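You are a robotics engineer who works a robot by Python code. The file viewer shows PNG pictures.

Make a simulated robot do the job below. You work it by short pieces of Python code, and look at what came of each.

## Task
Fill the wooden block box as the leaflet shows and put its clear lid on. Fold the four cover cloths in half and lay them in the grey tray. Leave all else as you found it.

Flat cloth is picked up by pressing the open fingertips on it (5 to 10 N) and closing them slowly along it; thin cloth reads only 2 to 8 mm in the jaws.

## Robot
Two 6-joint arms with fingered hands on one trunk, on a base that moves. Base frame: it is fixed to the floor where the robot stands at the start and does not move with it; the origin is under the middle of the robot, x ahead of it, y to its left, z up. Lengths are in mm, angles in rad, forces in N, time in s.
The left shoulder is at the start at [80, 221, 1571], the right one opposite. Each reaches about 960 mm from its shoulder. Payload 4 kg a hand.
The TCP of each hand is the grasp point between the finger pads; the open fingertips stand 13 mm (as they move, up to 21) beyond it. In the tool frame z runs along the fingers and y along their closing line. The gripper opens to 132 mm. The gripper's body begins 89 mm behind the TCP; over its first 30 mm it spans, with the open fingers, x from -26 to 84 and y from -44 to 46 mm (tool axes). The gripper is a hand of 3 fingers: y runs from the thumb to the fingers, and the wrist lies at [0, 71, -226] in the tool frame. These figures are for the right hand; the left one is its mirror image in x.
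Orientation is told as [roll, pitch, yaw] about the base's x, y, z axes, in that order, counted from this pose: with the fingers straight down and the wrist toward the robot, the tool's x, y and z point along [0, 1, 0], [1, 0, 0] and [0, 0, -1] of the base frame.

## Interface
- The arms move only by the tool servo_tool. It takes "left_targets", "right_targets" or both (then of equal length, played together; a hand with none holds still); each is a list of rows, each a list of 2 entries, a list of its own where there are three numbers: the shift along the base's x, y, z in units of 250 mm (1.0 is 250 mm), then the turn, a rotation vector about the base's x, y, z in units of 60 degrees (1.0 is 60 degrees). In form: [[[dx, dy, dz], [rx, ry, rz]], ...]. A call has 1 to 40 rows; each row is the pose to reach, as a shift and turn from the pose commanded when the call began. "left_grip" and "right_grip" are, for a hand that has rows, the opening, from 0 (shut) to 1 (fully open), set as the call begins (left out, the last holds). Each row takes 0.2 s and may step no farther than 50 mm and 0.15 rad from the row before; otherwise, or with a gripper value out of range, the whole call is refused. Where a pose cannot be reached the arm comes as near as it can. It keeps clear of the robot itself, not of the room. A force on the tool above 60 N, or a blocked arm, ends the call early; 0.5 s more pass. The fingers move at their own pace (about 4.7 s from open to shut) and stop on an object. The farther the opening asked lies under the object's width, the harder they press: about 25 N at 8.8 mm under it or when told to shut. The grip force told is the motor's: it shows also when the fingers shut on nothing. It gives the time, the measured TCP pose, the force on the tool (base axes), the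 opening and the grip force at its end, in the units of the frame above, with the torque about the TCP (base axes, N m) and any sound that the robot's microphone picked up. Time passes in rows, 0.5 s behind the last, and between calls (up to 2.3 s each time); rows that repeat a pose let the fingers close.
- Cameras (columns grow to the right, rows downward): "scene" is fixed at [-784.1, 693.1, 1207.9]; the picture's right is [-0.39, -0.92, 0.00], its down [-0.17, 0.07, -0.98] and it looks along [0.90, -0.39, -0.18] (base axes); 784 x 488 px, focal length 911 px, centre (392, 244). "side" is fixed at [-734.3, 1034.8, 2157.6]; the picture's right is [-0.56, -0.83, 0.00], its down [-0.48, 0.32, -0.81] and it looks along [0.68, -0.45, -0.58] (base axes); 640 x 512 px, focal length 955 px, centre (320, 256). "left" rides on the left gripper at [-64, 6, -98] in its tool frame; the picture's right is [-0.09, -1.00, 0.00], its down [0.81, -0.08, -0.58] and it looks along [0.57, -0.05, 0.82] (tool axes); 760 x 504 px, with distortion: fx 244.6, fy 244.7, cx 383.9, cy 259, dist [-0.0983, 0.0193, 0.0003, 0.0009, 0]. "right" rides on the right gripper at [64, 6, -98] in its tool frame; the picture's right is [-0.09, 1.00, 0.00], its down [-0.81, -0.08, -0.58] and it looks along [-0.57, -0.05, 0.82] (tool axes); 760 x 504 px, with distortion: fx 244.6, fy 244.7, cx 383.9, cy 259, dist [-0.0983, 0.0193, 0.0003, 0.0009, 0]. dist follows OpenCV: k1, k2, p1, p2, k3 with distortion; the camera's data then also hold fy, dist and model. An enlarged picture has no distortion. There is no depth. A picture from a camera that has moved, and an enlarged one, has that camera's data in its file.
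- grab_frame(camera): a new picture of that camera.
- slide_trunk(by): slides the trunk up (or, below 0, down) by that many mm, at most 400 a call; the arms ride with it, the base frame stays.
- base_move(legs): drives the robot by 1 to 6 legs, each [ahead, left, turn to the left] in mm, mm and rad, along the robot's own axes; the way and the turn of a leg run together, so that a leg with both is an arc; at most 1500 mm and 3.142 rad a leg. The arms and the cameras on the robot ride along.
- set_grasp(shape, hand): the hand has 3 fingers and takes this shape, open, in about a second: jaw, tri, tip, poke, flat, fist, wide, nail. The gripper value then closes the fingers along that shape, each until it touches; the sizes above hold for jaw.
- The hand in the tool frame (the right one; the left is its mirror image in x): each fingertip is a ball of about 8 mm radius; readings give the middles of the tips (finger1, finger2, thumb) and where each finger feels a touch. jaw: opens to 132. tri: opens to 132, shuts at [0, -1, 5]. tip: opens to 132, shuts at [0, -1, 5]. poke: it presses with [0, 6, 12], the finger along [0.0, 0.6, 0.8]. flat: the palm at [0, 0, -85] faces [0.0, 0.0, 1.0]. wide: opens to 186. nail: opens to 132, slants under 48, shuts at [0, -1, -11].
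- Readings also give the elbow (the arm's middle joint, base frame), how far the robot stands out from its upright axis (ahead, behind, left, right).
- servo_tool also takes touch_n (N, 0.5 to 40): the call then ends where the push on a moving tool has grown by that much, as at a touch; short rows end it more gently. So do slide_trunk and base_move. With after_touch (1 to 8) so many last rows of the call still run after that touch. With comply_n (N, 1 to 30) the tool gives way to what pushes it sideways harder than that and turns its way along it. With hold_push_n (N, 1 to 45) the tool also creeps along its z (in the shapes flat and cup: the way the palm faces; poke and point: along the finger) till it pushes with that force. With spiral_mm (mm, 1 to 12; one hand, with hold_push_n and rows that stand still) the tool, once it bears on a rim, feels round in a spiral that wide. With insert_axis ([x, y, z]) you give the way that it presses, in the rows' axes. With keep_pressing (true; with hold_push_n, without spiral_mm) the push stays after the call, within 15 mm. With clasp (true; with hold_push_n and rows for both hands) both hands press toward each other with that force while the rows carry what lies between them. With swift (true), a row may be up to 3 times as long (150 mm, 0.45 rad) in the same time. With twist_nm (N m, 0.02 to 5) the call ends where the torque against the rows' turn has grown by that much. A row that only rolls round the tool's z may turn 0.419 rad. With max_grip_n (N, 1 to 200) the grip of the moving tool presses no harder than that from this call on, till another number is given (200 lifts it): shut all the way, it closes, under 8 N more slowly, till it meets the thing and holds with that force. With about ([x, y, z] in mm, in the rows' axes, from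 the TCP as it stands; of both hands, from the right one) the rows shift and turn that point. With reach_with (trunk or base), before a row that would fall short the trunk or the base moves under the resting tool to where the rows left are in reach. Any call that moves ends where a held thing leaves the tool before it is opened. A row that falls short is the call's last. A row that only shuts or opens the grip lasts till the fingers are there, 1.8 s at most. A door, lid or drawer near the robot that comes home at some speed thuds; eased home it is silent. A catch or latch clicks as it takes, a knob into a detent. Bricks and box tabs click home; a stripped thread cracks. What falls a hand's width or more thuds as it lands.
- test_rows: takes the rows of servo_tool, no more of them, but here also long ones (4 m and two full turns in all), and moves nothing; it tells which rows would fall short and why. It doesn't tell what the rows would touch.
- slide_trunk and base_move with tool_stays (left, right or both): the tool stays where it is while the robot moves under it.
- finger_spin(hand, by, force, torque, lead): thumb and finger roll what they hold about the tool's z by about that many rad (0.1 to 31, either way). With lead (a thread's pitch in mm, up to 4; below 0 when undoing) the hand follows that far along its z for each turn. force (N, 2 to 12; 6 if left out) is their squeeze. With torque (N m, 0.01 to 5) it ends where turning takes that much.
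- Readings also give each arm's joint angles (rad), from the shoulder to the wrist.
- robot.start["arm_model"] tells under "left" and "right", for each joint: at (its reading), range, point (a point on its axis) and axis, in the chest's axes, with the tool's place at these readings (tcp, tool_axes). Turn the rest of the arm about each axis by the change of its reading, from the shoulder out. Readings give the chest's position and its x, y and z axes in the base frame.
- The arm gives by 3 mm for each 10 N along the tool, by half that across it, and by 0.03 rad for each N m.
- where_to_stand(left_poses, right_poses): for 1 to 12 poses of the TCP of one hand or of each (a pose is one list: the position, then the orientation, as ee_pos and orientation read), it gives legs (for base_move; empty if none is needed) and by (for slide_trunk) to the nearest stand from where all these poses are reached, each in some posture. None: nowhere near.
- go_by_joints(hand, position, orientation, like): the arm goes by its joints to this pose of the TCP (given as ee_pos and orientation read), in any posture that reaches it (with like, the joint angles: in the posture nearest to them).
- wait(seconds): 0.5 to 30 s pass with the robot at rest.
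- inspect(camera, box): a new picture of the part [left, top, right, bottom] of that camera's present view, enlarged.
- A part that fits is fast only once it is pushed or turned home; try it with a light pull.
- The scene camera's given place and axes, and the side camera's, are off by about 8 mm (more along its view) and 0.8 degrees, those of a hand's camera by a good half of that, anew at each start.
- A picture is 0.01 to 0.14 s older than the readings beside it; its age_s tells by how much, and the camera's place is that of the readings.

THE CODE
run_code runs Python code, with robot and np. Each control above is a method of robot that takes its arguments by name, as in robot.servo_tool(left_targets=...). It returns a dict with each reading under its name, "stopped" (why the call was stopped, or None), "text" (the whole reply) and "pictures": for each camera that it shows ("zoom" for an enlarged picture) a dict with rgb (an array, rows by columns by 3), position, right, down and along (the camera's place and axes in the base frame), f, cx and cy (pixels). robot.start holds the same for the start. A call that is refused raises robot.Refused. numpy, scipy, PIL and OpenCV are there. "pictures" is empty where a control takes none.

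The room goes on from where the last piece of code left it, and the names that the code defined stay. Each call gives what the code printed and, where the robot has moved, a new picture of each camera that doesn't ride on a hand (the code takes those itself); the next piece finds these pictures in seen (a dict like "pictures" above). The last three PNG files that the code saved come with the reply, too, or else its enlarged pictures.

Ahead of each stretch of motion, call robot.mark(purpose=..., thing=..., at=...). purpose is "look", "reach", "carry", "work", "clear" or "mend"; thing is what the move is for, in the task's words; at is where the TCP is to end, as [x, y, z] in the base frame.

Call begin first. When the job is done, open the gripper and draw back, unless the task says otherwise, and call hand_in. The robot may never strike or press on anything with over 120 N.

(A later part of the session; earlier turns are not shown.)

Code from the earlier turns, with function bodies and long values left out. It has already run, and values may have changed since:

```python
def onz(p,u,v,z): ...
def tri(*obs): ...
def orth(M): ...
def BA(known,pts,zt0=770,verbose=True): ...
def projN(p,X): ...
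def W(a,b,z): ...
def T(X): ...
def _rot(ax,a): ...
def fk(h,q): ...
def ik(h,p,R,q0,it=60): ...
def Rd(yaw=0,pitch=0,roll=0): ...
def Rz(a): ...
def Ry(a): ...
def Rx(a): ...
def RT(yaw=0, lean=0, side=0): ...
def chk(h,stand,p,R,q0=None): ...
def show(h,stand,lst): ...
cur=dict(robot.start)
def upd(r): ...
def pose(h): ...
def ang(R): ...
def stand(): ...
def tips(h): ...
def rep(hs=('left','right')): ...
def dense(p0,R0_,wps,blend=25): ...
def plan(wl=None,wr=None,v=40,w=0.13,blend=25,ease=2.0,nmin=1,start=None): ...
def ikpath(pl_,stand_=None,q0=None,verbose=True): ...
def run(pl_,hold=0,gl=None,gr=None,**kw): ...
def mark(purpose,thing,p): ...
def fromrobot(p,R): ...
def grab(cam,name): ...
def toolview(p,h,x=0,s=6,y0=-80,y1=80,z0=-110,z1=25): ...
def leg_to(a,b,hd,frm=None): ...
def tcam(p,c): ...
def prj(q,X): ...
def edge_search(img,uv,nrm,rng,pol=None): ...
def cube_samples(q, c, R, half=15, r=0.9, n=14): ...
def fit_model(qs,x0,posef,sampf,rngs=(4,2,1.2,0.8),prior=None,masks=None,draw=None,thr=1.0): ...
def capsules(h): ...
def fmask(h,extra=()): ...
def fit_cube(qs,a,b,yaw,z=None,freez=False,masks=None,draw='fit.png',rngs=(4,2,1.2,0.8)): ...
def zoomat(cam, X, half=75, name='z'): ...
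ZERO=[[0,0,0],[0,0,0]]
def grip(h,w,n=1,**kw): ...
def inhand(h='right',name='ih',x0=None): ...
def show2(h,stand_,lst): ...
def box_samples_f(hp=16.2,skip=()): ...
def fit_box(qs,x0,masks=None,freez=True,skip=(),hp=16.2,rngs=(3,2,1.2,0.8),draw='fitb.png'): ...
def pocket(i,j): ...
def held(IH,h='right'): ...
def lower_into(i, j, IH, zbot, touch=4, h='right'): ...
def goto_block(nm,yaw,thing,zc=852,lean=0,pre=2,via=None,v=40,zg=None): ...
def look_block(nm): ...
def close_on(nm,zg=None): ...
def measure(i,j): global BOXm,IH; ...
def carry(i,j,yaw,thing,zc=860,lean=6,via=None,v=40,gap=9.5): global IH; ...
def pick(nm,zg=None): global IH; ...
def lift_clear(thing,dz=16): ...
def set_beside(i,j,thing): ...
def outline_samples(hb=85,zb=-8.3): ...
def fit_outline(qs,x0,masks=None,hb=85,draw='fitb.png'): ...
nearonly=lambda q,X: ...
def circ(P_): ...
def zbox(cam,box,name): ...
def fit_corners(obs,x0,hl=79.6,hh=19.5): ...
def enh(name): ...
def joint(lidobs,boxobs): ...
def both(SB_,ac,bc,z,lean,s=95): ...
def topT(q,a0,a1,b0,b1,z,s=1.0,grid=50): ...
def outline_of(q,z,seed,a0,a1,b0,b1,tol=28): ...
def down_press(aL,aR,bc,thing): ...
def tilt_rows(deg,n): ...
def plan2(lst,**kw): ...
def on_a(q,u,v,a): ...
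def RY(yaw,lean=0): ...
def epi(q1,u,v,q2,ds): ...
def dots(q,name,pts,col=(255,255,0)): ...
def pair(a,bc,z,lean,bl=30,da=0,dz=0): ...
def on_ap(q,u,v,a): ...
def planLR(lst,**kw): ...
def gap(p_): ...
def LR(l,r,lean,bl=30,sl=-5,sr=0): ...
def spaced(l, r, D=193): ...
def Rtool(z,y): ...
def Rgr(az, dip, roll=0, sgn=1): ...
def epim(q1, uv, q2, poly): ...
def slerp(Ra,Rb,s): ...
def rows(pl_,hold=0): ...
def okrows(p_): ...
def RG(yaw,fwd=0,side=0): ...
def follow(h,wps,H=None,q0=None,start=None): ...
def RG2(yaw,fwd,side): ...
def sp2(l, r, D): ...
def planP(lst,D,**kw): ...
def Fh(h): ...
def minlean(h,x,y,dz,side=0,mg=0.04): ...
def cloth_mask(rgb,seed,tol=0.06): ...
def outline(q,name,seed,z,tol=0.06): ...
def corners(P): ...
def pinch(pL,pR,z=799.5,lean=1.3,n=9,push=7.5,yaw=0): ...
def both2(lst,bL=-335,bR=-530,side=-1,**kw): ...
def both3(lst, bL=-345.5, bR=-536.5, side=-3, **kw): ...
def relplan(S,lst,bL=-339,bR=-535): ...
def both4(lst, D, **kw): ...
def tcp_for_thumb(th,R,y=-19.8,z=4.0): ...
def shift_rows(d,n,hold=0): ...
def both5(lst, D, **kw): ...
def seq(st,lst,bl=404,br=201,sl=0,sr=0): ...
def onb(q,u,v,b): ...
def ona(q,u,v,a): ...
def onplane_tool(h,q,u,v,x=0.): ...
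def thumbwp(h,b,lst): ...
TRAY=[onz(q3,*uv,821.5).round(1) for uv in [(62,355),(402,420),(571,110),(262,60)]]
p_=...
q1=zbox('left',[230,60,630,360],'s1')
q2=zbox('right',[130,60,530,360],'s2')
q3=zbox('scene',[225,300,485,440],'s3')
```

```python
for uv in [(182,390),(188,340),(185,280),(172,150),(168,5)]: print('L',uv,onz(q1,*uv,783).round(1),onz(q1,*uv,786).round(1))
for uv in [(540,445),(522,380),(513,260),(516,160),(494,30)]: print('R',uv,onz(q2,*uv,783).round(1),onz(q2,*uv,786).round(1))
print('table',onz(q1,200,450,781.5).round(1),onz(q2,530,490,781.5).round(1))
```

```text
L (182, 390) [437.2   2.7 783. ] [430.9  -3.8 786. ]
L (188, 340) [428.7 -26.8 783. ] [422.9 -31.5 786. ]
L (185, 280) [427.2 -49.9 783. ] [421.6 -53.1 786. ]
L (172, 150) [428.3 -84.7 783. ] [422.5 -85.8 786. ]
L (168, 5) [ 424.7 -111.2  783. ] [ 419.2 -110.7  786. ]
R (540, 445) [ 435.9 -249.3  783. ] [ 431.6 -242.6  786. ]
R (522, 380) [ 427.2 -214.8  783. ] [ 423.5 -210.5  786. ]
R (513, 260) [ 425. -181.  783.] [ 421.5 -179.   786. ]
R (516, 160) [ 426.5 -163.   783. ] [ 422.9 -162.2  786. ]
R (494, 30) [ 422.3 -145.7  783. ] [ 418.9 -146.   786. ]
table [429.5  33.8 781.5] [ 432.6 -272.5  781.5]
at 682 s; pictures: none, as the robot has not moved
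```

```python
mark('work','pink cover cloth',(408,-126,756))
o=np.array([5,0,3.5]); pl,Rl=pose('left')
p_=plan(wl=[(np.array([402,-32.5,769])+o,RT(0,45,0),5),(np.array([440,-32,769])+o,RT(0,45,0),5),(np.array([440,-32,759])+o,RT(0,45,0),0)],v=15)
run(p_); rep()
rl=[ZERO]*4+shift_rows((-34,0,0),14); rr=[ZERO]*5+shift_rows((-27,0,0),13)
upd(robot.servo_tool(left_targets=rl,right_targets=rr,hold_push_n=8,insert_axis=[0,0,-1]))
rep(); print(tips('left').round(1),tips('right').round(1))
q1=zbox('left',[230,60,630,360],'s1'); q2=zbox('right',[130,60,530,360],'s2'); q3=zbox('scene',[300,320,485,440],'s3')
```

```text
t 685.3 stopped None stand [   2.8 -127.5   -0.1 1510.9]
  left [440.2 -30.9 758.2] ypr [-0.37 43.89 -0.17] w 83.4 g 0.1 F [-0.41 -1.93  0.6 ] M [ 0.2  -0.03  0.26] tips [[-12.1, 50.0, 4.8], [11.1, 50.5, 5.3], [0.5, -50.4, 4.6]]
  right [ 433.7 -218.7  755.2] ypr [ 0.33 45.89  0.52] w 83.2 g 0.1 F [7.51 3.69 8.9 ] M [-0.51 -0.15 -0.35] tips [[12.1, 49.8, 4.8], [-12.0, 50.1, 4.9], [0.5, -50.6, 4.4]]
t 689.6 stopped None stand [   2.8 -127.5   -0.1 1511. ]
  left [410.8 -32.7 756.8] ypr [-0.44 44.8  -0.39] w 84.5 g 0.0 F [ 6.   -1.27 10.8 ] M [ 0.23 -0.25  0.3 ] tips [[-11.9, 49.6, 5.8], [11.7, 50.2, 5.2], [0.5, -50.4, 4.6]]
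  right [ 406.3 -218.8  755. ] ypr [ 0.49 45.72  0.63] w 84.2 g 0.0 F [8.01 3.2  7.9 ] M [-0.47 -0.12 -0.36] tips [[11.3, 50.1, 6.0], [-11.5, 50.1, 5.5], [0.5, -50.6, 4.4]]
[[450.  -44.8 787.7]
 [450.1 -21.2 788.5]
 [378.2 -32.1 718. ]] [[ 445.5 -207.5  786.7]
 [ 445.3 -230.3  787. ]
 [ 374.1 -218.3  715.7]]
at 690 s; pictures: scene, side, s1.png, s2.png, s3.png
```

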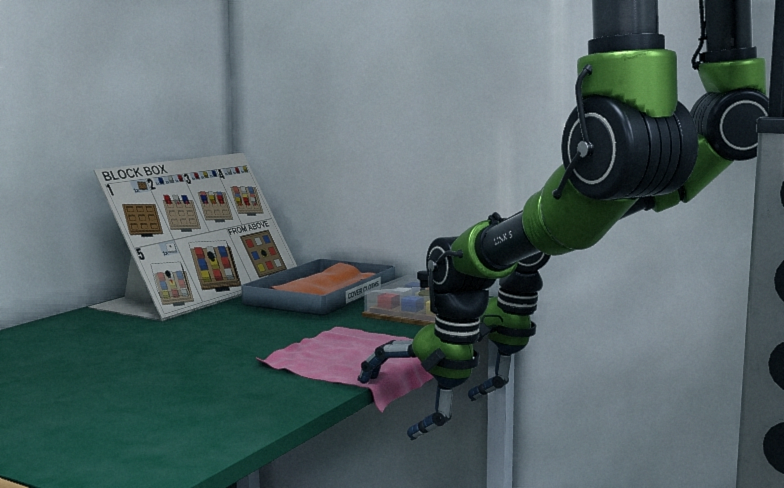

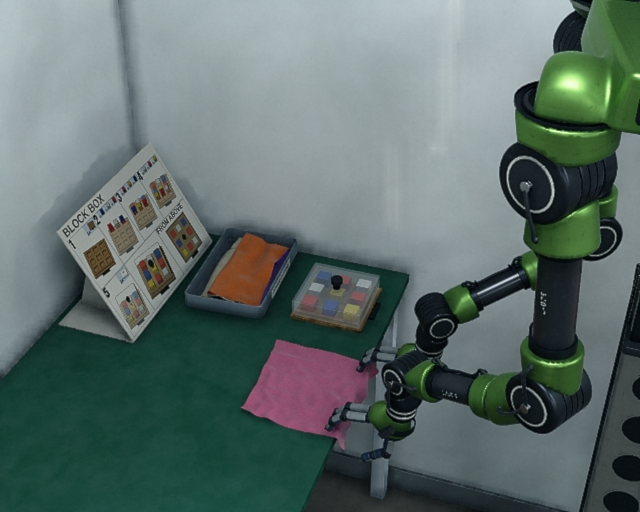

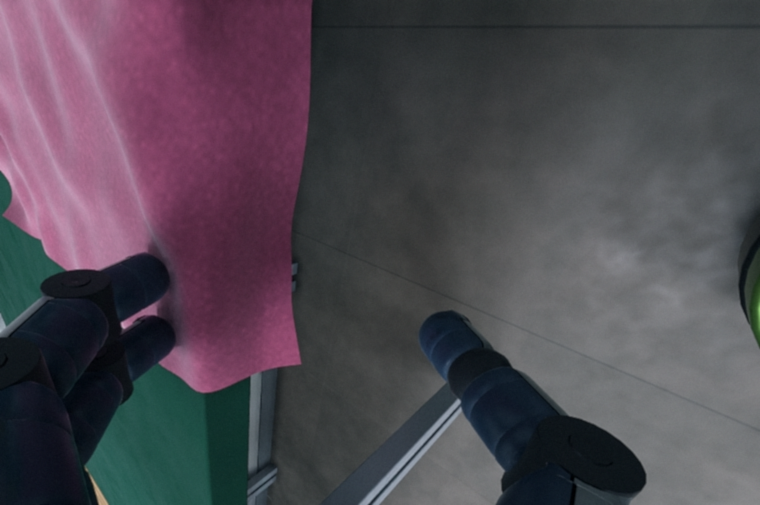

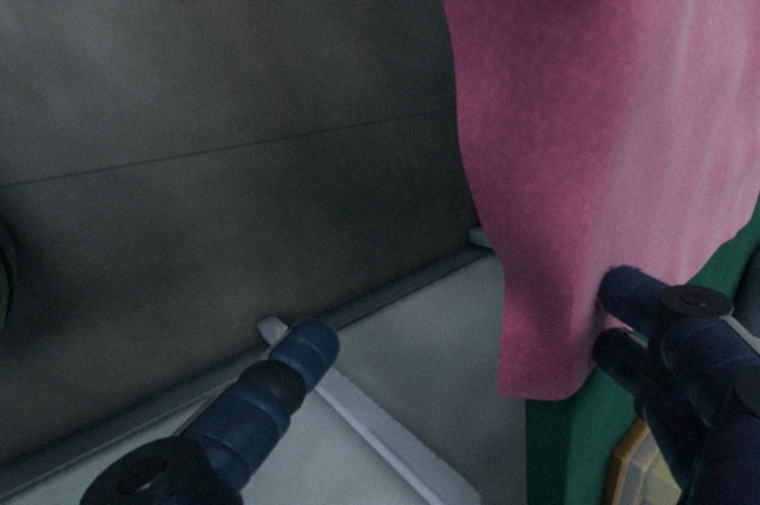

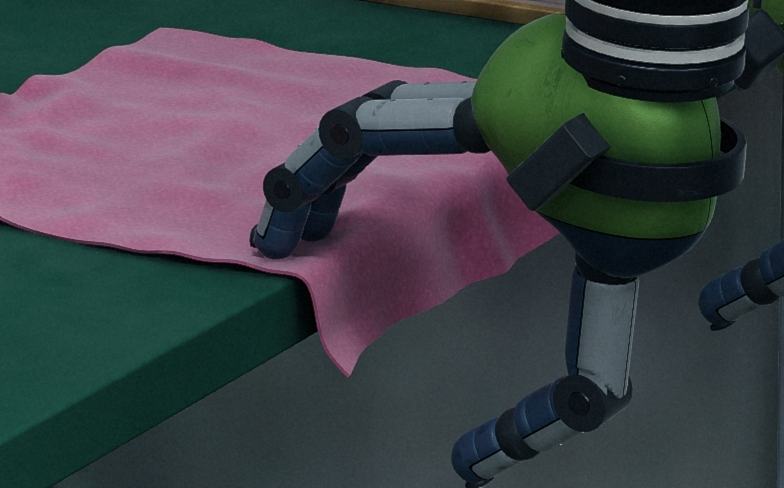

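```python
print(tri((q1,301,363),(q3,349,377)))
for b in (-6,-10): print('L',b,[onb(q1,*uv,b).round(1) for uv in [(301,363),(250,374),(205,392),(175,375)]])
for b in (-240,-244): print('R',b,[onb(q2,*uv,b).round(1) for uv in [(498,396),(530,400),(565,398),(590,375)]])
for z in (745,752,760): print(z,'L',[onz(q1,*uv,z).round() for uv in [(293,310),(293,230),(310,100)]],'R',[onz(q2,*uv,z).round() for uv in [(503,320),(500,260),(462,170)]])
print('slab low',ona(q1,248,450,431).round(1),ona(q2,526,450,432).round(1))
```

```text
(array([415.21, -11.19, 747.56]), [0.0, 0.0])
L -6 [array([419.4,  -6. , 742.6]), array([427.1,  -6. , 763.1]), array([429.6,  -6. , 781.7]), array([444.2,  -6. , 785. ])]
L -10 [array([416.2, -10. , 746.5]), array([423.6, -10. , 766. ]), array([426. , -10. , 783.8]), array([439.9, -10. , 787.1])]
R -240 [array([ 408.8, -240. ,  764. ]), array([ 414.2, -240. ,  773.6]), array([ 422.4, -240. ,  782. ]), array([ 437.6, -240. ,  782.4])]
R -244 [array([ 411.7, -244. ,  761.2]), array([ 417.4, -244. ,  771.2]), array([ 425.9, -244. ,  779.9]), array([ 441.8, -244. ,  780.3])]
745 L [array([425., -30., 745.]), array([428., -59., 745.]), array([426., -96., 745.])] R [array([ 434., -229.,  745.]), array([ 434., -204.,  745.]), array([ 420., -171.,  745.])]
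752 L [array([418., -35., 752.]), array([422., -62., 752.]), array([420., -96., 752.])] R [array([ 426., -223.,  752.]), array([ 426., -199.,  752.]), array([ 413., -170.,  752.])]
760 L [array([411., -42., 760.]), array([414., -66., 760.]), array([412., -97., 760.])] R [array([ 418., -215.,  760.]), array([ 418., -194.,  760.]), array([ 406., -168.,  760.])]
slab low [431.   46.7 759.7] [ 432.  -297.9  757.6]
at 690 s; pictures: none, as the robot has not moved
```

```python
mark('reach','pink cover cloth',(429,-126,827))
TT={h:np.array(cur[h+'_fingertips'])[2] for h in ('left','right')}
def off(w,o): return [(p+o,R,bl) for p,R,bl in w]
o=np.array([4.5,0,3.5])
wl=off(thumbwp('left',-31,[(379,725,48,4),(405,722,66,8),(442.5,722,77,0)]),o)
wr=off(thumbwp('right',-220,[(376,724,48,4),(405,724,66,8),(442.5,726,77,0)]),o)
p_=plan(wl=wl,wr=wr,v=12,w=0.08); ok,_=ikpath(p_)
if ok:
    run(p_); rep(); print(tips('left').round(1),tips('right').round(1))
    wl=thumbwp('left',-31,[(442.5,739,76,2),(432.5,747,76,3),(423,756,76,3),(421,777,76,0)])
    wr=thumbwp('right',-220,[(442.5,745,76,2),(432.5,748.5,76,3),(423,757,76,3),(421,777,76,0)])
    p_=plan(wl=wl,wr=wr,v=7.5,w=0.07)
    if cur['stopped'] is None:
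        run(p_); rep(); print(tips('left').round(1),tips('right').round(1))
    q1=zbox('left',[400,170,580,370],'s1'); q2=zbox('right',[190,170,370,370],'s2'); enh('s1'); enh('s2')
```

```text
left 10 rows; max err 0.0 min marg 0.87 maxdq 0.15 min b of arm -32 end q [-0.65 -0.2   1.11 -0.83 -0.51  1.3 ] 
right 10 rows; max err 0.0 min marg 0.88 maxdq 0.14 min b of arm -388 end q [-0.66 -0.21  1.13 -0.81 -0.53  1.29] 
t 693.9 stopped None stand [   2.8 -127.5   -0.1 1510.9]
  left [449.  -30.  771.5] ypr [ 1.39 76.08  1.42] w 83.0 g 0.2 F [-0.62 -4.25 -0.6 ] M [ 0.11 -0.08  0.67] tips [[-12.1, 49.1, 4.6], [11.7, 50.2, 5.2], [0.5, -50.4, 4.6]]
  right [ 450.3 -223.1  775.5] ypr [-2.36 76.31 -2.42] w 83.0 g 0.0 F [ 2.94  5.4  -1.8 ] M [-0.38 -0.11 -0.84] tips [[11.4, 49.7, 4.9], [-11.6, 50.4, 5.1], [0.5, -50.6, 4.4]]
[[465.3 -42.1 818. ]
 [466.  -18.3 819. ]
 [441.3 -29.5 721.5]] [[ 466.9 -211.8  822.6]
 [ 467.1 -234.8  823.3]
 [ 442.6 -222.7  725.3]]
t 696.7 stopped None stand [   2.8 -127.5   -0.1 1510.9]
  left [428.7 -30.8 826.7] ypr [-0.29 75.97 -0.18] w 83.0 g 0.1 F [-0.44 -4.01 -0.6 ] M [ 0.09 -0.06  0.62] tips [[-12.1, 49.1, 4.6], [11.7, 50.2, 5.2], [0.5, -50.4, 4.6]]
  right [ 429.  -219.9  827.2] ypr [ 0.11 75.98  0.35] w 85.2 g 0.1 F [ 3.38  5.33 -1.4 ] M [-0.36 -0.01 -0.82] tips [[11.4, 49.7, 4.9], [-11.6, 50.4, 5.1], [0.3, -50.8, 5.2]]
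[[445.1 -43.  873.2]
 [445.9 -19.2 874.2]
 [421.  -30.2 776.7]] [[ 445.8 -208.7  874.3]
 [ 446.2 -231.7  874.8]
 [ 421.8 -219.4  776.7]]
at 697 s; pictures: scene, side, s1.png, s2.png
```

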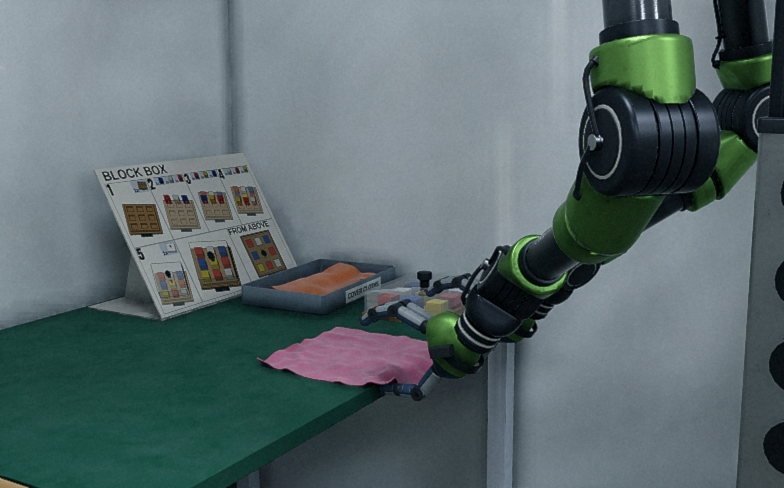

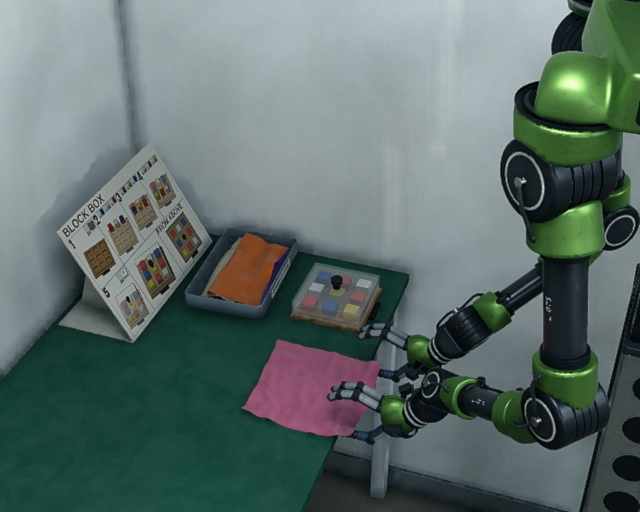

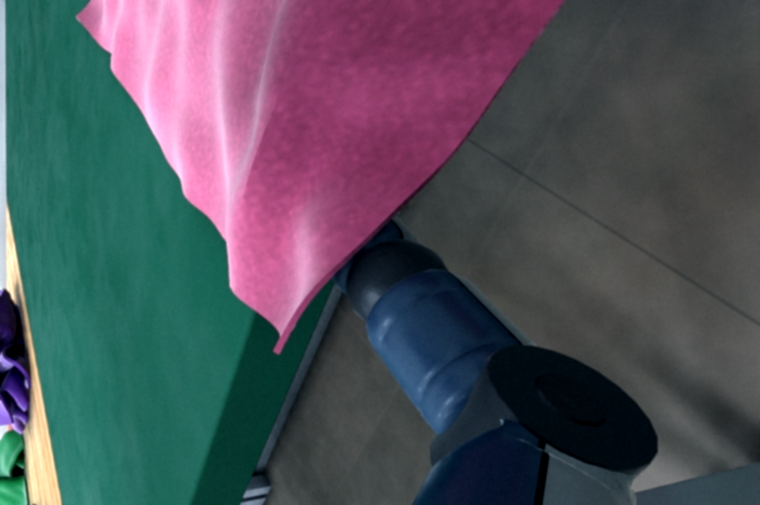

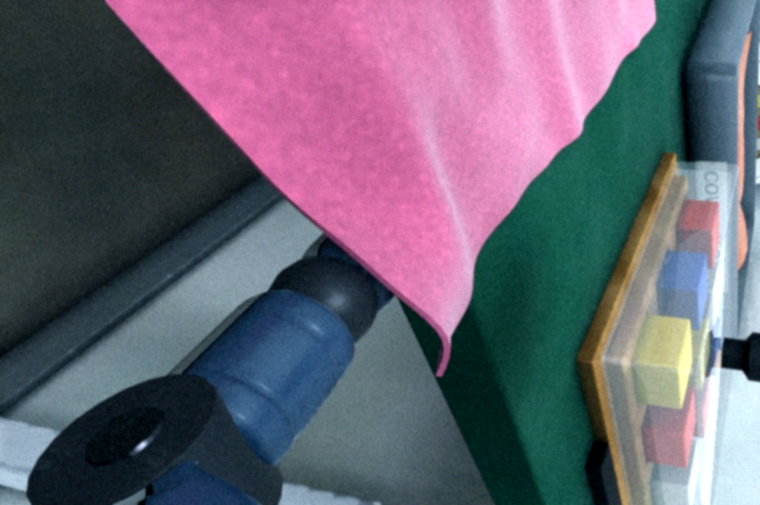

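```python
print([onb(q1,*uv,-30.2).round(1) for uv in [(320,290),(340,268),(360,248),(390,222)]]); print([onb(q2,*uv,-219.4).round(1) for uv in [(420,315),(395,293),(370,272),(340,248)]])
for b in (-6,-10): print('L',[onb(q1,*uv,b).round(1) for uv in [(277,353),(275,326),(232,290)]])
for b in (-240,-244): print('R',[onb(q2,*uv,b).round(1) for uv in [(441,376),(452,335),(472,280)]])
q3=zbox('scene',[360,355,450,411],'s3'); enh('s3')
```

```text
[array([400.5, -30.2, 792.7]), array([406. , -30.2, 784.8]), array([411.5, -30.2, 776.5]), array([419.5, -30.2, 763. ])]
[array([ 398.1, -219.4,  797.6]), array([ 402.6, -219.4,  789.5]), array([ 407.3, -219.4,  780.6]), array([ 413.3, -219.4,  768.9])]
L [array([406.5,  -6. , 791.5]), array([414.3,  -6. , 788. ]), array([427.6,  -6. , 793.1])]
L [array([403.3, -10. , 794.4]), array([410.8, -10. , 791. ]), array([423.5, -10. , 795.8])]
R [array([ 401. , -240. ,  793.3]), array([ 411.6, -240. ,  789.7]), array([ 429.2, -240. ,  785.2])]
R [array([ 403.8, -244. ,  790.3]), array([ 414.9, -244. ,  786.6]), array([ 433.3, -244. ,  781.9])]
at 697 s; pictures: s3.png
```

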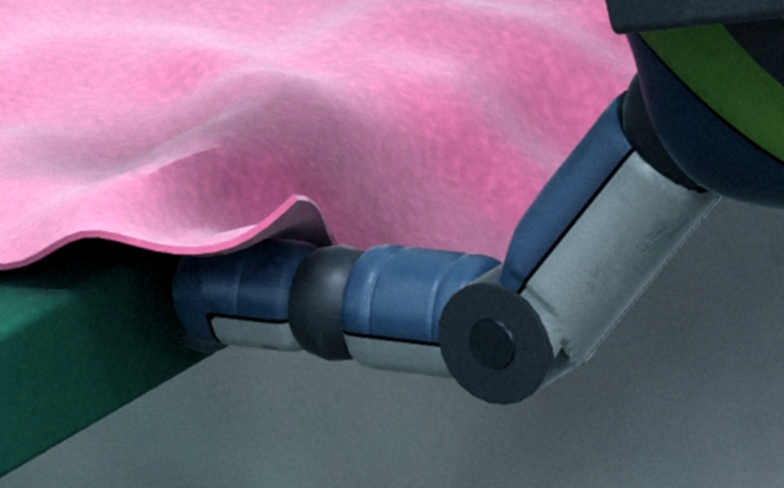

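```python
mark('reach','pink cover cloth',(419,-125,787))
p_={}
for h,db in (('left',-0.5),('right',0.3)):
    p,R=pose(h); p_[h]=[(p-R[:,1]*min(41,2.8*(i+1))+np.array([0.7,db,0])*min(1,(i+1)/15),R) for i in range(17)]
run(p_,gl=0,gr=0,max_grip_n=20); rep(); print(tips('left').round(1),tips('right').round(1))
q1=zbox('left',[300,100,500,350],'s1'); q2=zbox('right',[270,100,470,350],'s2'); enh('s1'); enh('s2')
```

```text
t 700.7 stopped None stand [   2.8 -127.5   -0.1 1510.9]
  left [419.8 -32.2 787. ] ypr [-0.74 76.03 -0.67] w 0.0 g 19.9 F [-0.54 -4.31 -0.1 ] M [ 0.09 -0.06  0.66] tips [[-12.0, 4.0, 7.1], [12.1, 3.9, 6.2], [0.3, -3.8, 4.6]]
  right [ 420.2 -219.8  787.4] ypr [ 0.57 75.98  0.82] w 0.0 g 19.9 F [ 3.56  5.57 -0.8 ] M [-0.38  0.03 -0.83] tips [[11.6, 3.6, 5.3], [-12.1, 4.2, 6.1], [0.5, -5.8, 3.6]]
[[427.6 -44.2 789.2]
 [426.8 -20.1 789.3]
 [423.4 -31.9 782.2]] [[ 426.2 -208.2  789.7]
 [ 427.2 -231.9  789.9]
 [ 422.3 -219.3  780.9]]
at 701 s; pictures: scene, side, s1.png, s2.png
```

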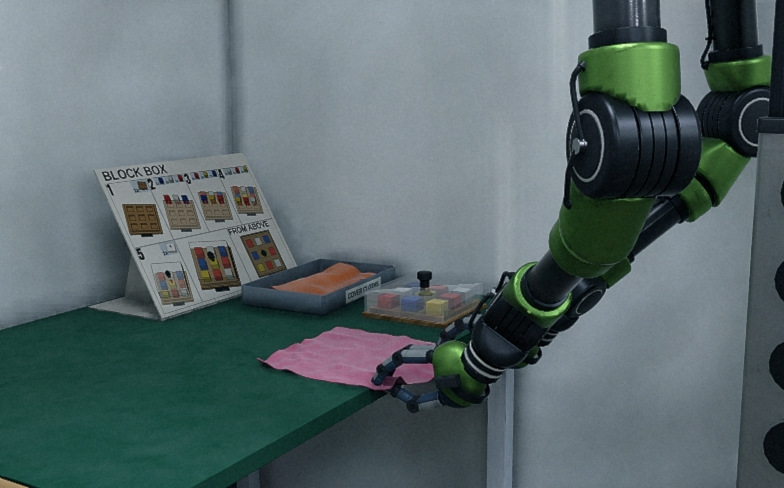

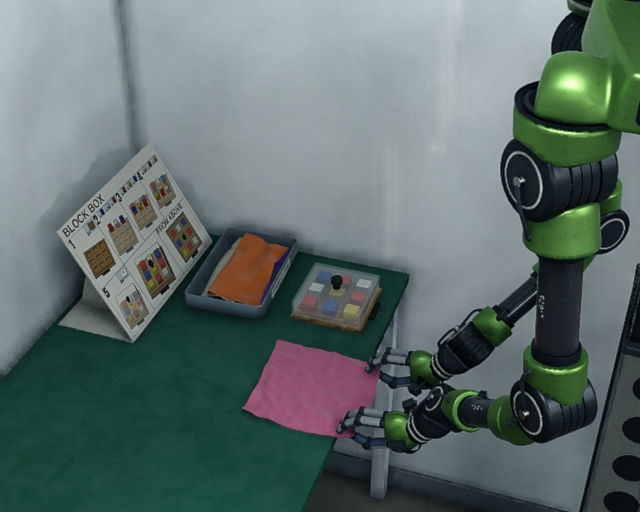

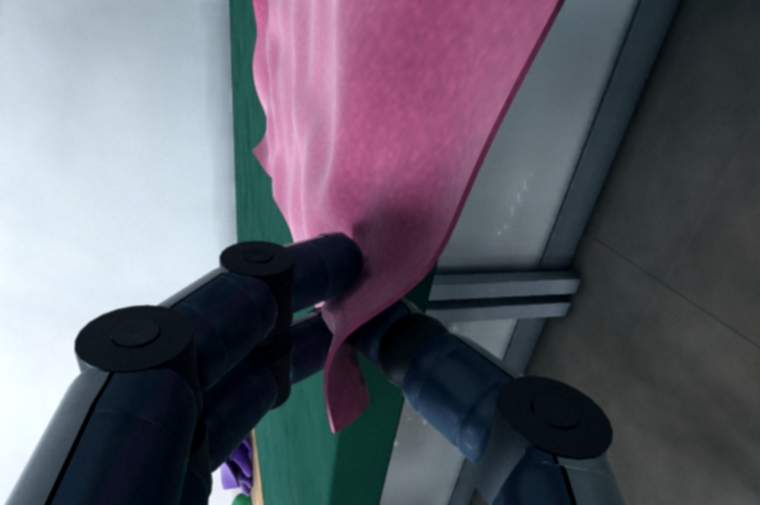

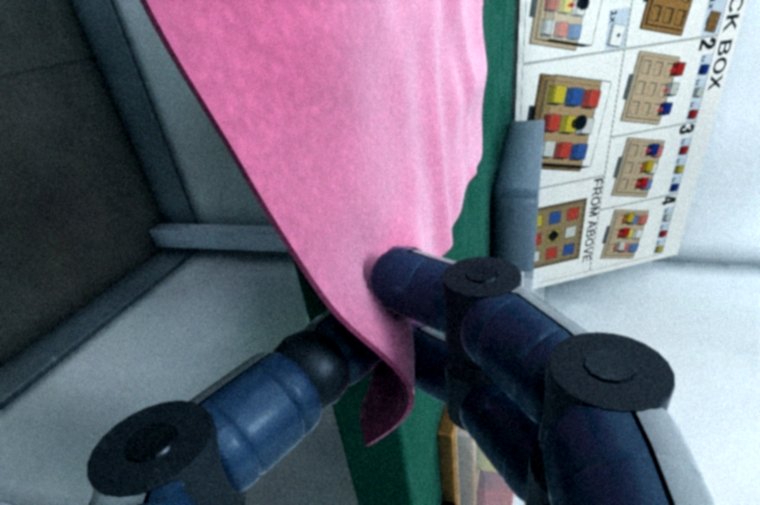

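```python
a0,b0,_,H0=stand(); D=188.0
mark('carry','pink cover cloth',(a0+405,-126,1068))
lst=[(425,-220,815,72,0,10),(450,-220,900,60,0,30),(450,-220,1000,50,0,30),(a0+405,-220,1068,49,0,0)]
p_=both4(lst,D,v=24,w=0.09); ok,Q=ikpath(p_); t=robot.test_rows(**rows(p_))['text']; print(t[:30])
if ok and t.startswith('every'):
    run(p_); rep()
    q1=tcam(grab('left','s1'),'left'); q2=tcam(grab('right','s2'),'right'); sc=zbox('scene',[300,150,520,380],'s3')
```

```text
left 15 rows; max err 0.0 min marg 0.09 maxdq 0.18 min b of arm -32 end q [-0.56 -0.33  2.38 -0.09 -1.92  0.52] 
right 15 rows; max err 0.0 min marg 0.08 maxdq 0.17 min b of arm -408 end q [-0.57 -0.32  2.37 -0.09 -1.92  0.53] 
every row is in reach
left fin
t 704.9 stopped None stand [   2.8 -127.5   -0.1 1510.9]
  left [ 407.9  -31.4 1068. ] ypr [-0.29 48.99 -0.33] w 0.0 g 19.9 F [-0.38 -2.57 -0.3 ] M [ 0.25 -0.07  0.29] tips [[-12.0, 4.0, 7.1], [12.1, 3.9, 6.2], [0.3, -3.8, 4.6]]
  right [ 407.5 -219.9 1067.8] ypr [ 0.1  49.22 -0.26] w 0.0 g 19.9 F [ 1.73  3.57 -1.4 ] M [-0.45  0.07 -0.4 ] tips [[11.6, 3.6, 5.3], [-12.1, 4.2, 6.1], [0.5, -5.8, 3.6]]
at 706 s; pictures: scene, side, s1.png, s2.png, s3.png
```

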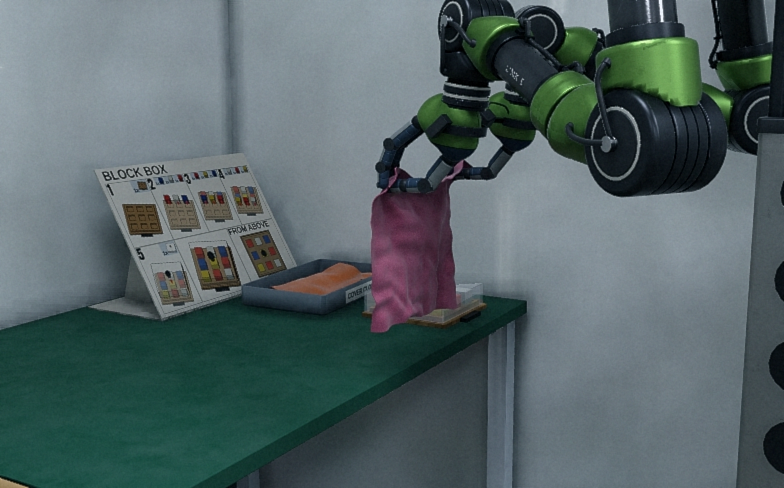

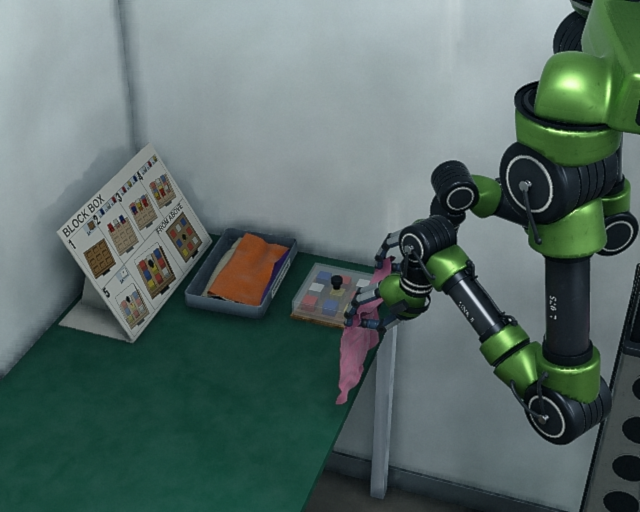

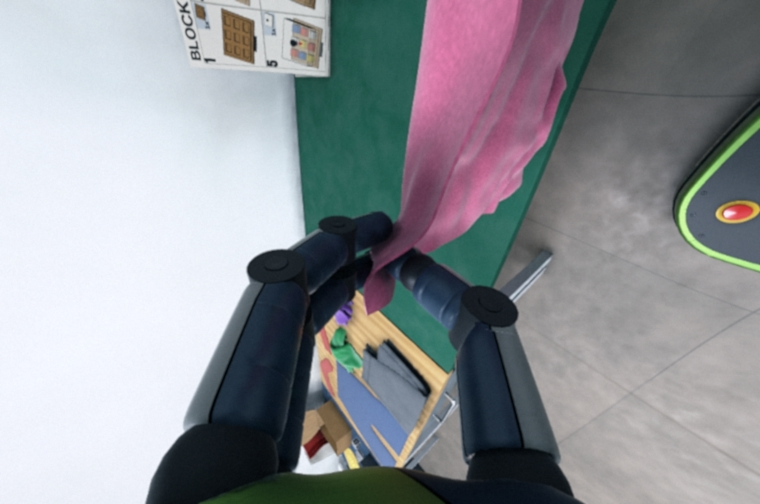

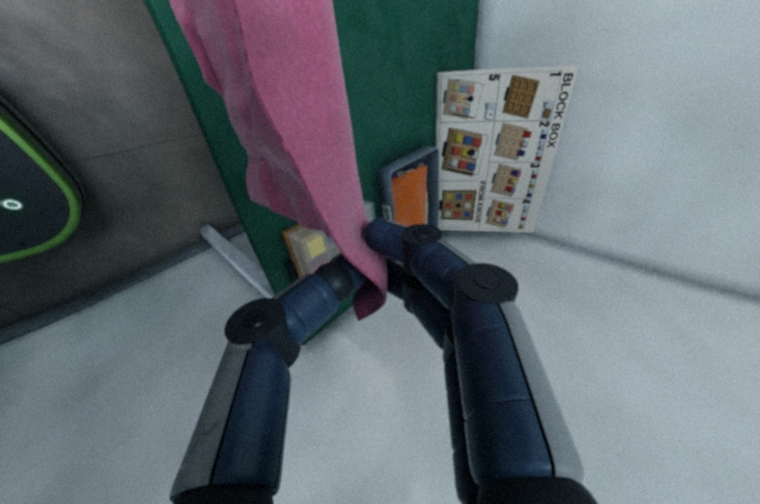

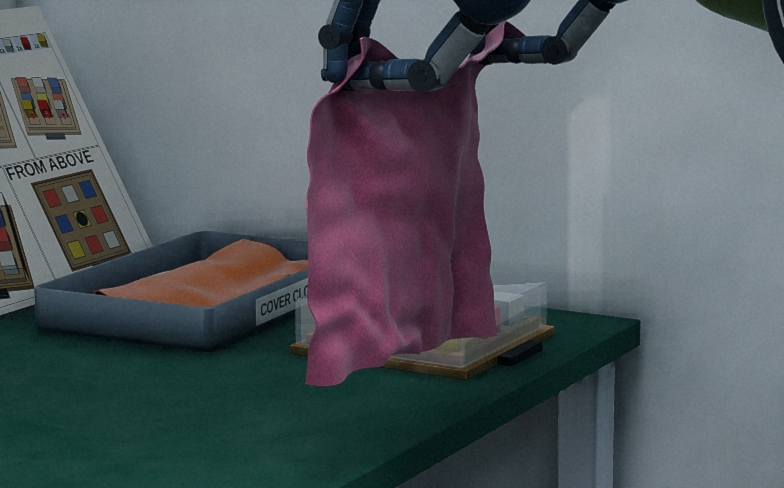

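```python
sd=tcam(seen['side'],'side')
A=tri((sc,306,383),(sd,336,403),(q1,492,212)); B=tri((sc,497,336),(q2,253,201)); print(A,B)
if min(A[0][2],B[0][2])>836:
    mark('carry','pink cover cloth',(750,-242,1068))
    upd(robot.base_move(legs=[leg_to(346,-242,0)])); rep()
    q1=tcam(grab('left','s1'),'left'); q2=tcam(grab('right','s2'),'right'); sc=zbox('scene',[220,140,440,330],'s3')
```

```text
(array([432.99,  -3.39, 871.95]), [6.7, 4.1, 6.7]) (array([ 424.65, -247.44,  845.19]), [9.7, 9.7])
t 708.8 stopped None stand [ 343.7 -241.4    0.1 1510.9]
  left [ 748.5 -144.  1067.9] ypr [-0.11 48.93 -0.2 ] w 0.0 g 20.0 F [-0.82 -2.49 -0.1 ] M [ 0.21 -0.07  0.29] tips [[-12.0, 4.0, 7.1], [12.1, 3.9, 6.2], [0.3, -3.8, 4.6]]
  right [ 748.9 -332.9 1067.8] ypr [ 0.54 48.82  0.22] w 0.0 g 19.5 F [ 2.11  3.41 -0.9 ] M [-0.44  0.16 -0.36] tips [[11.6, 3.6, 5.3], [-12.1, 4.2, 6.1], [0.5, -5.8, 3.6]]
at 710 s; pictures: scene, side, s1.png, s2.png, s3.png
```

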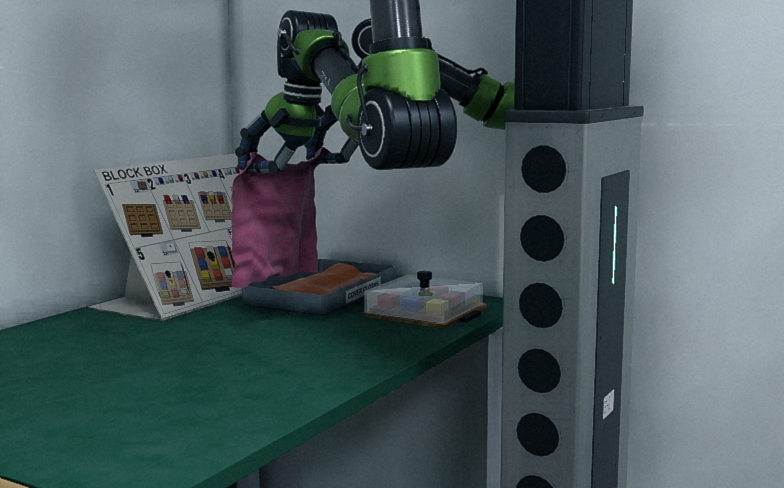

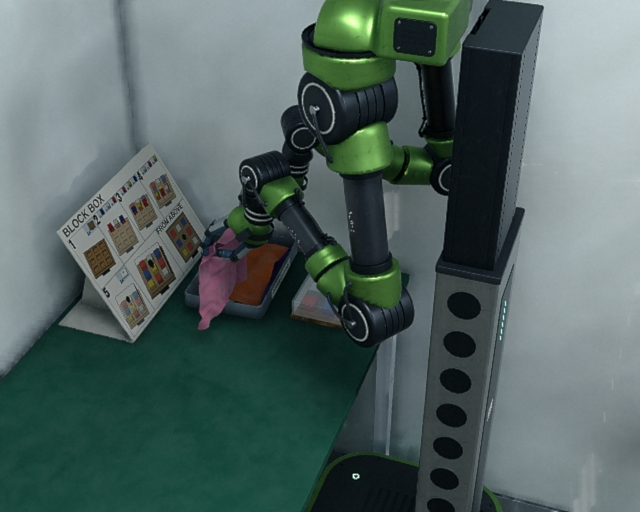

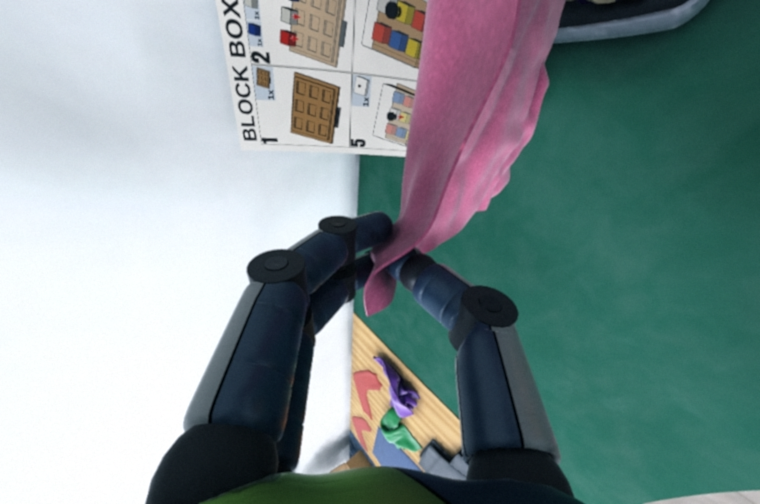

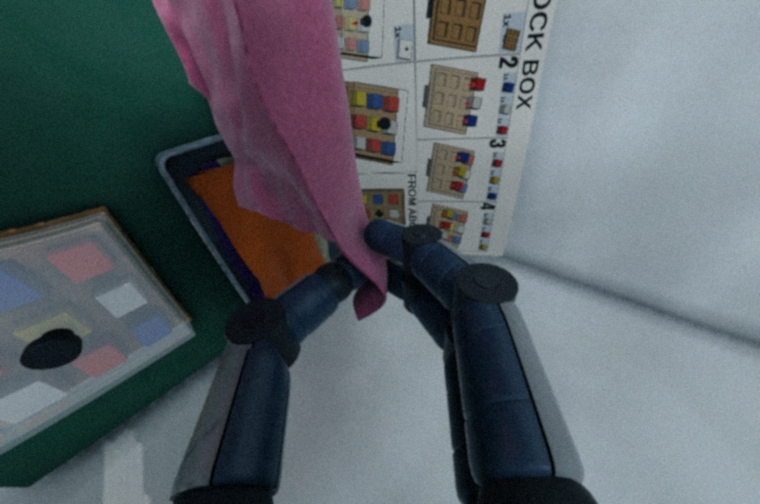

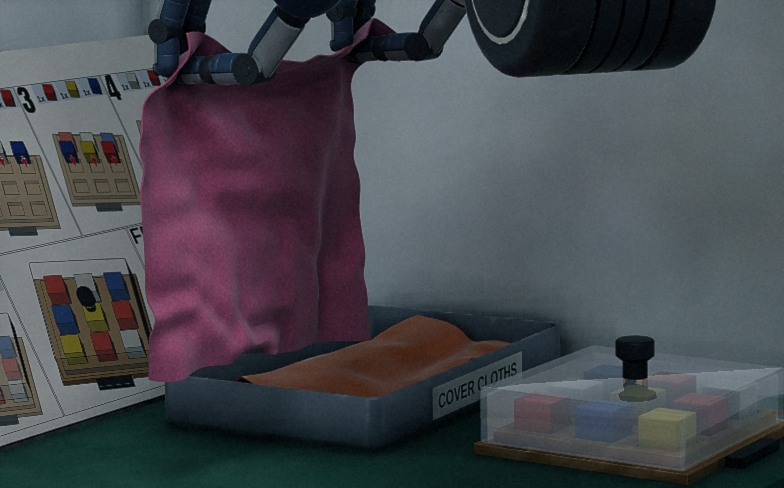

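```python
mark('carry','pink cover cloth',(750,-434,1052))
D=191.0; bR=-529.5
p_=both4([(753,-470,1064,48,-5,30,-6,0),(754,bR,1052,46,-7,0,-8,0)],D,v=20,ease=3); ok,Q=ikpath(p_); t=robot.test_rows(**rows(p_))['text']; print(t[:30])
if ok and t.startswith('every'):
    run(p_); rep()
    q1=tcam(grab('left','s4'),'left'); q2=tcam(grab('right','s5'),'right')
    sc=zbox('scene',[240,150,420,320],'s1'); sd=zbox('side',[190,180,320,320],'s2');  q2=zbox('right',[150,0,450,350],'s3')
```

```text
left 13 rows; max err 0.0 min marg 0.08 maxdq 0.05 min b of arm -322 end q [-0.95 -0.    2.04 -0.01 -1.88  0.95] 
right 13 rows; max err 0.0 min marg 0.08 maxdq 0.08 min b of arm -513 end q [ 0.19 -0.39  2.39 -0.1  -1.87 -0.24] 
every row is in reach
left fin
t 713.6 stopped None stand [ 343.7 -241.4    0.1 1510.9]
  left [ 745.3 -338.2 1052.8] ypr [ 0.04 45.82 -6.95] w 0.0 g 19.4 F [-0.27 -2.4  -0.6 ] M [ 0.16 -0.09  0.24] tips [[-12.0, 4.0, 7.1], [12.1, 3.9, 6.2], [0.3, -3.8, 4.6]]
  right [ 753.2 -528.9 1052.1] ypr [-0.46 46.13 -7.36] w 0.0 g 19.9 F [ 1.44  4.02 -0.8 ] M [-0.48  0.11 -0.39] tips [[11.6, 3.6, 5.3], [-12.1, 4.2, 6.1], [0.5, -5.8, 3.6]]
at 714 s; pictures: scene, side, s1.png, s2.png, s3.png
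```

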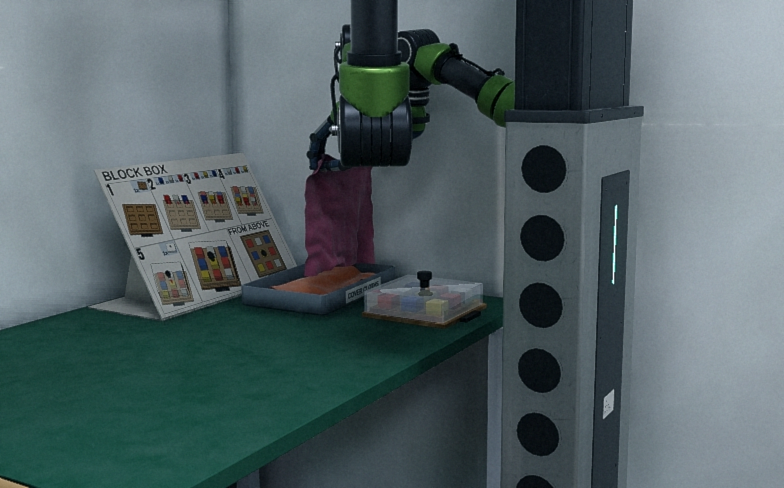

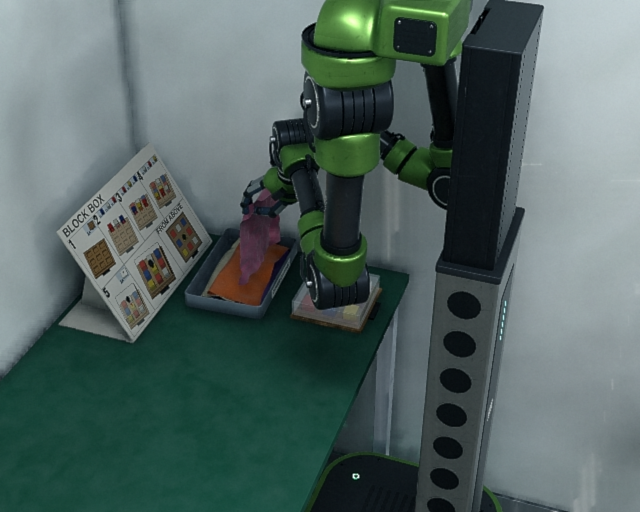

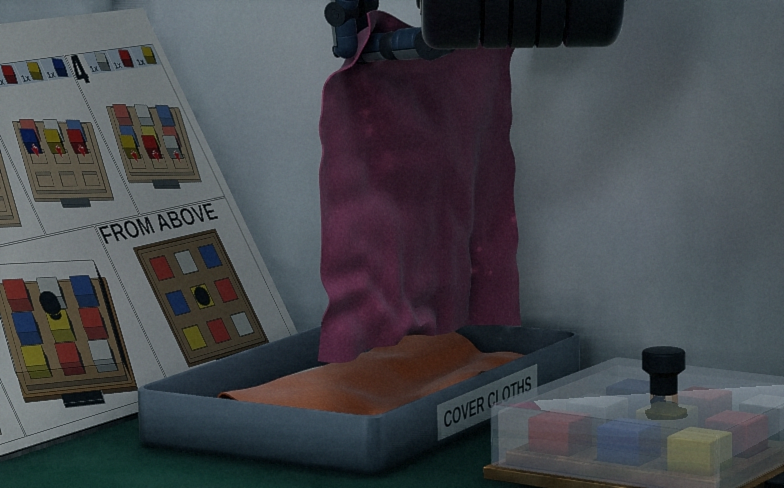

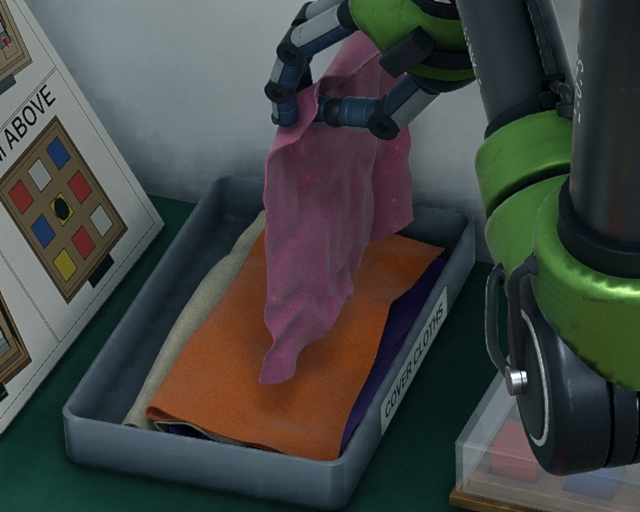

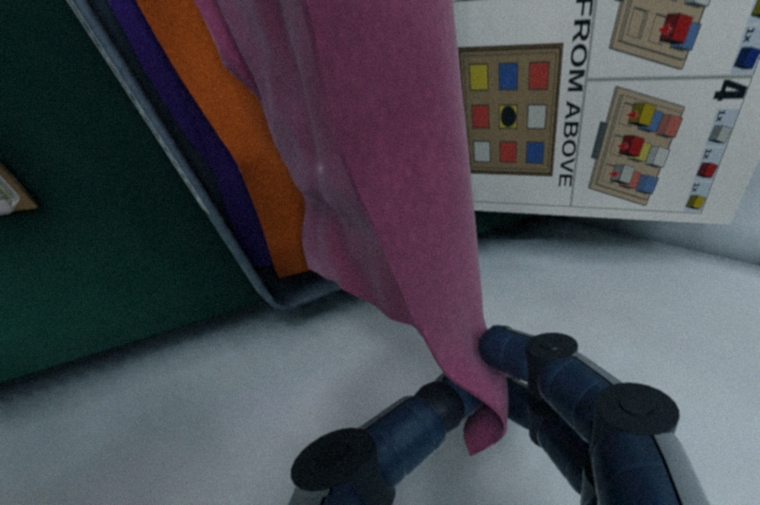

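```python
print(tri((sc,318,361),(sd,258,382))); print(tri((sc,521,323),(sd,414,220),(q2,308,266)))
print(tri((sc,352,360),(sd,294,376)))
for uv in [(305,345),(335,322),(352,293),(370,243)]: print(onz(sd,*uv,840).round())
for uv in [(305,200),(262,100),(226,68)]: print(onz(q2,*uv,840).round())
```

```text
(array([ 780.49, -328.21,  843.52]), [0.1, 0.1])
(array([ 760.98, -546.78,  831.48]), [0.2, 1.0, 0.9])
(array([ 761.65, -340.72,  843.95]), [0.3, 0.3])
[ 770. -379.  840.]
[ 762. -408.  840.]
[ 764. -442.  840.]
[ 775. -499.  840.]
[ 773. -501.  840.]
[ 770. -448.  840.]
[ 758. -435.  840.]
at 714 s; pictures: none, as the robot has not moved
```

```python
mark('carry','pink cover cloth',(867,-431,925))
bR=-526.5
lay1=[(755,bR,1035,44,-7,4,-14,-7),(766,bR,1018,42,-7,6,-15,-8),(801,bR,995,38,-7,12,-13,-8),(873,bR,928,28,-7,0,-10,-6)]
p_=both4(lay1,D,v=13); ok,Q=ikpath(p_); t=robot.test_rows(**rows(p_))['text']; print(t[:30])
if ok and t.startswith('every'):
    run(p_); rep()
    q1=zbox('side',[172,200,302,319],'s1'); q2=tcam(grab('left','s2'),'left'); q3=tcam(grab('right','s3'),'right')
```

```text
left 17 rows; max err 0.0 min marg 0.12 maxdq 0.06 min b of arm -321 end q [-0.63  0.29  1.35  0.23 -1.75  0.64] 
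right 17 rows; max err 0.0 min marg 0.06 maxdq 0.06 min b of arm -511 end q [ 0.09  0.07  1.67 -0.15 -1.93 -0.12] 
every row is in reach
left fin
t 717.7 stopped None stand [ 343.7 -241.4    0.1 1510.9]
  left [ 862.7 -335.9  921.7] ypr [ 0.01 28.14 -7.08] w 0.0 g 20.2 F [-0.32 -1.12  0.6 ] M [ 0.08 -0.03  0.08] tips [[-12.0, 4.0, 7.1], [12.1, 3.9, 6.2], [-0.2, -2.7, 3.6]]
  right [ 872.6 -525.9  928.4] ypr [ 0.56 27.9  -6.74] w 0.0 g 20.1 F [ 0.57  3.17 -0.6 ] M [-0.46  0.05 -0.17] tips [[11.6, 3.6, 5.3], [-12.1, 4.2, 6.1], [0.5, -5.8, 3.6]]
at 718 s; pictures: scene, side, s1.png, s2.png, s3.png
```

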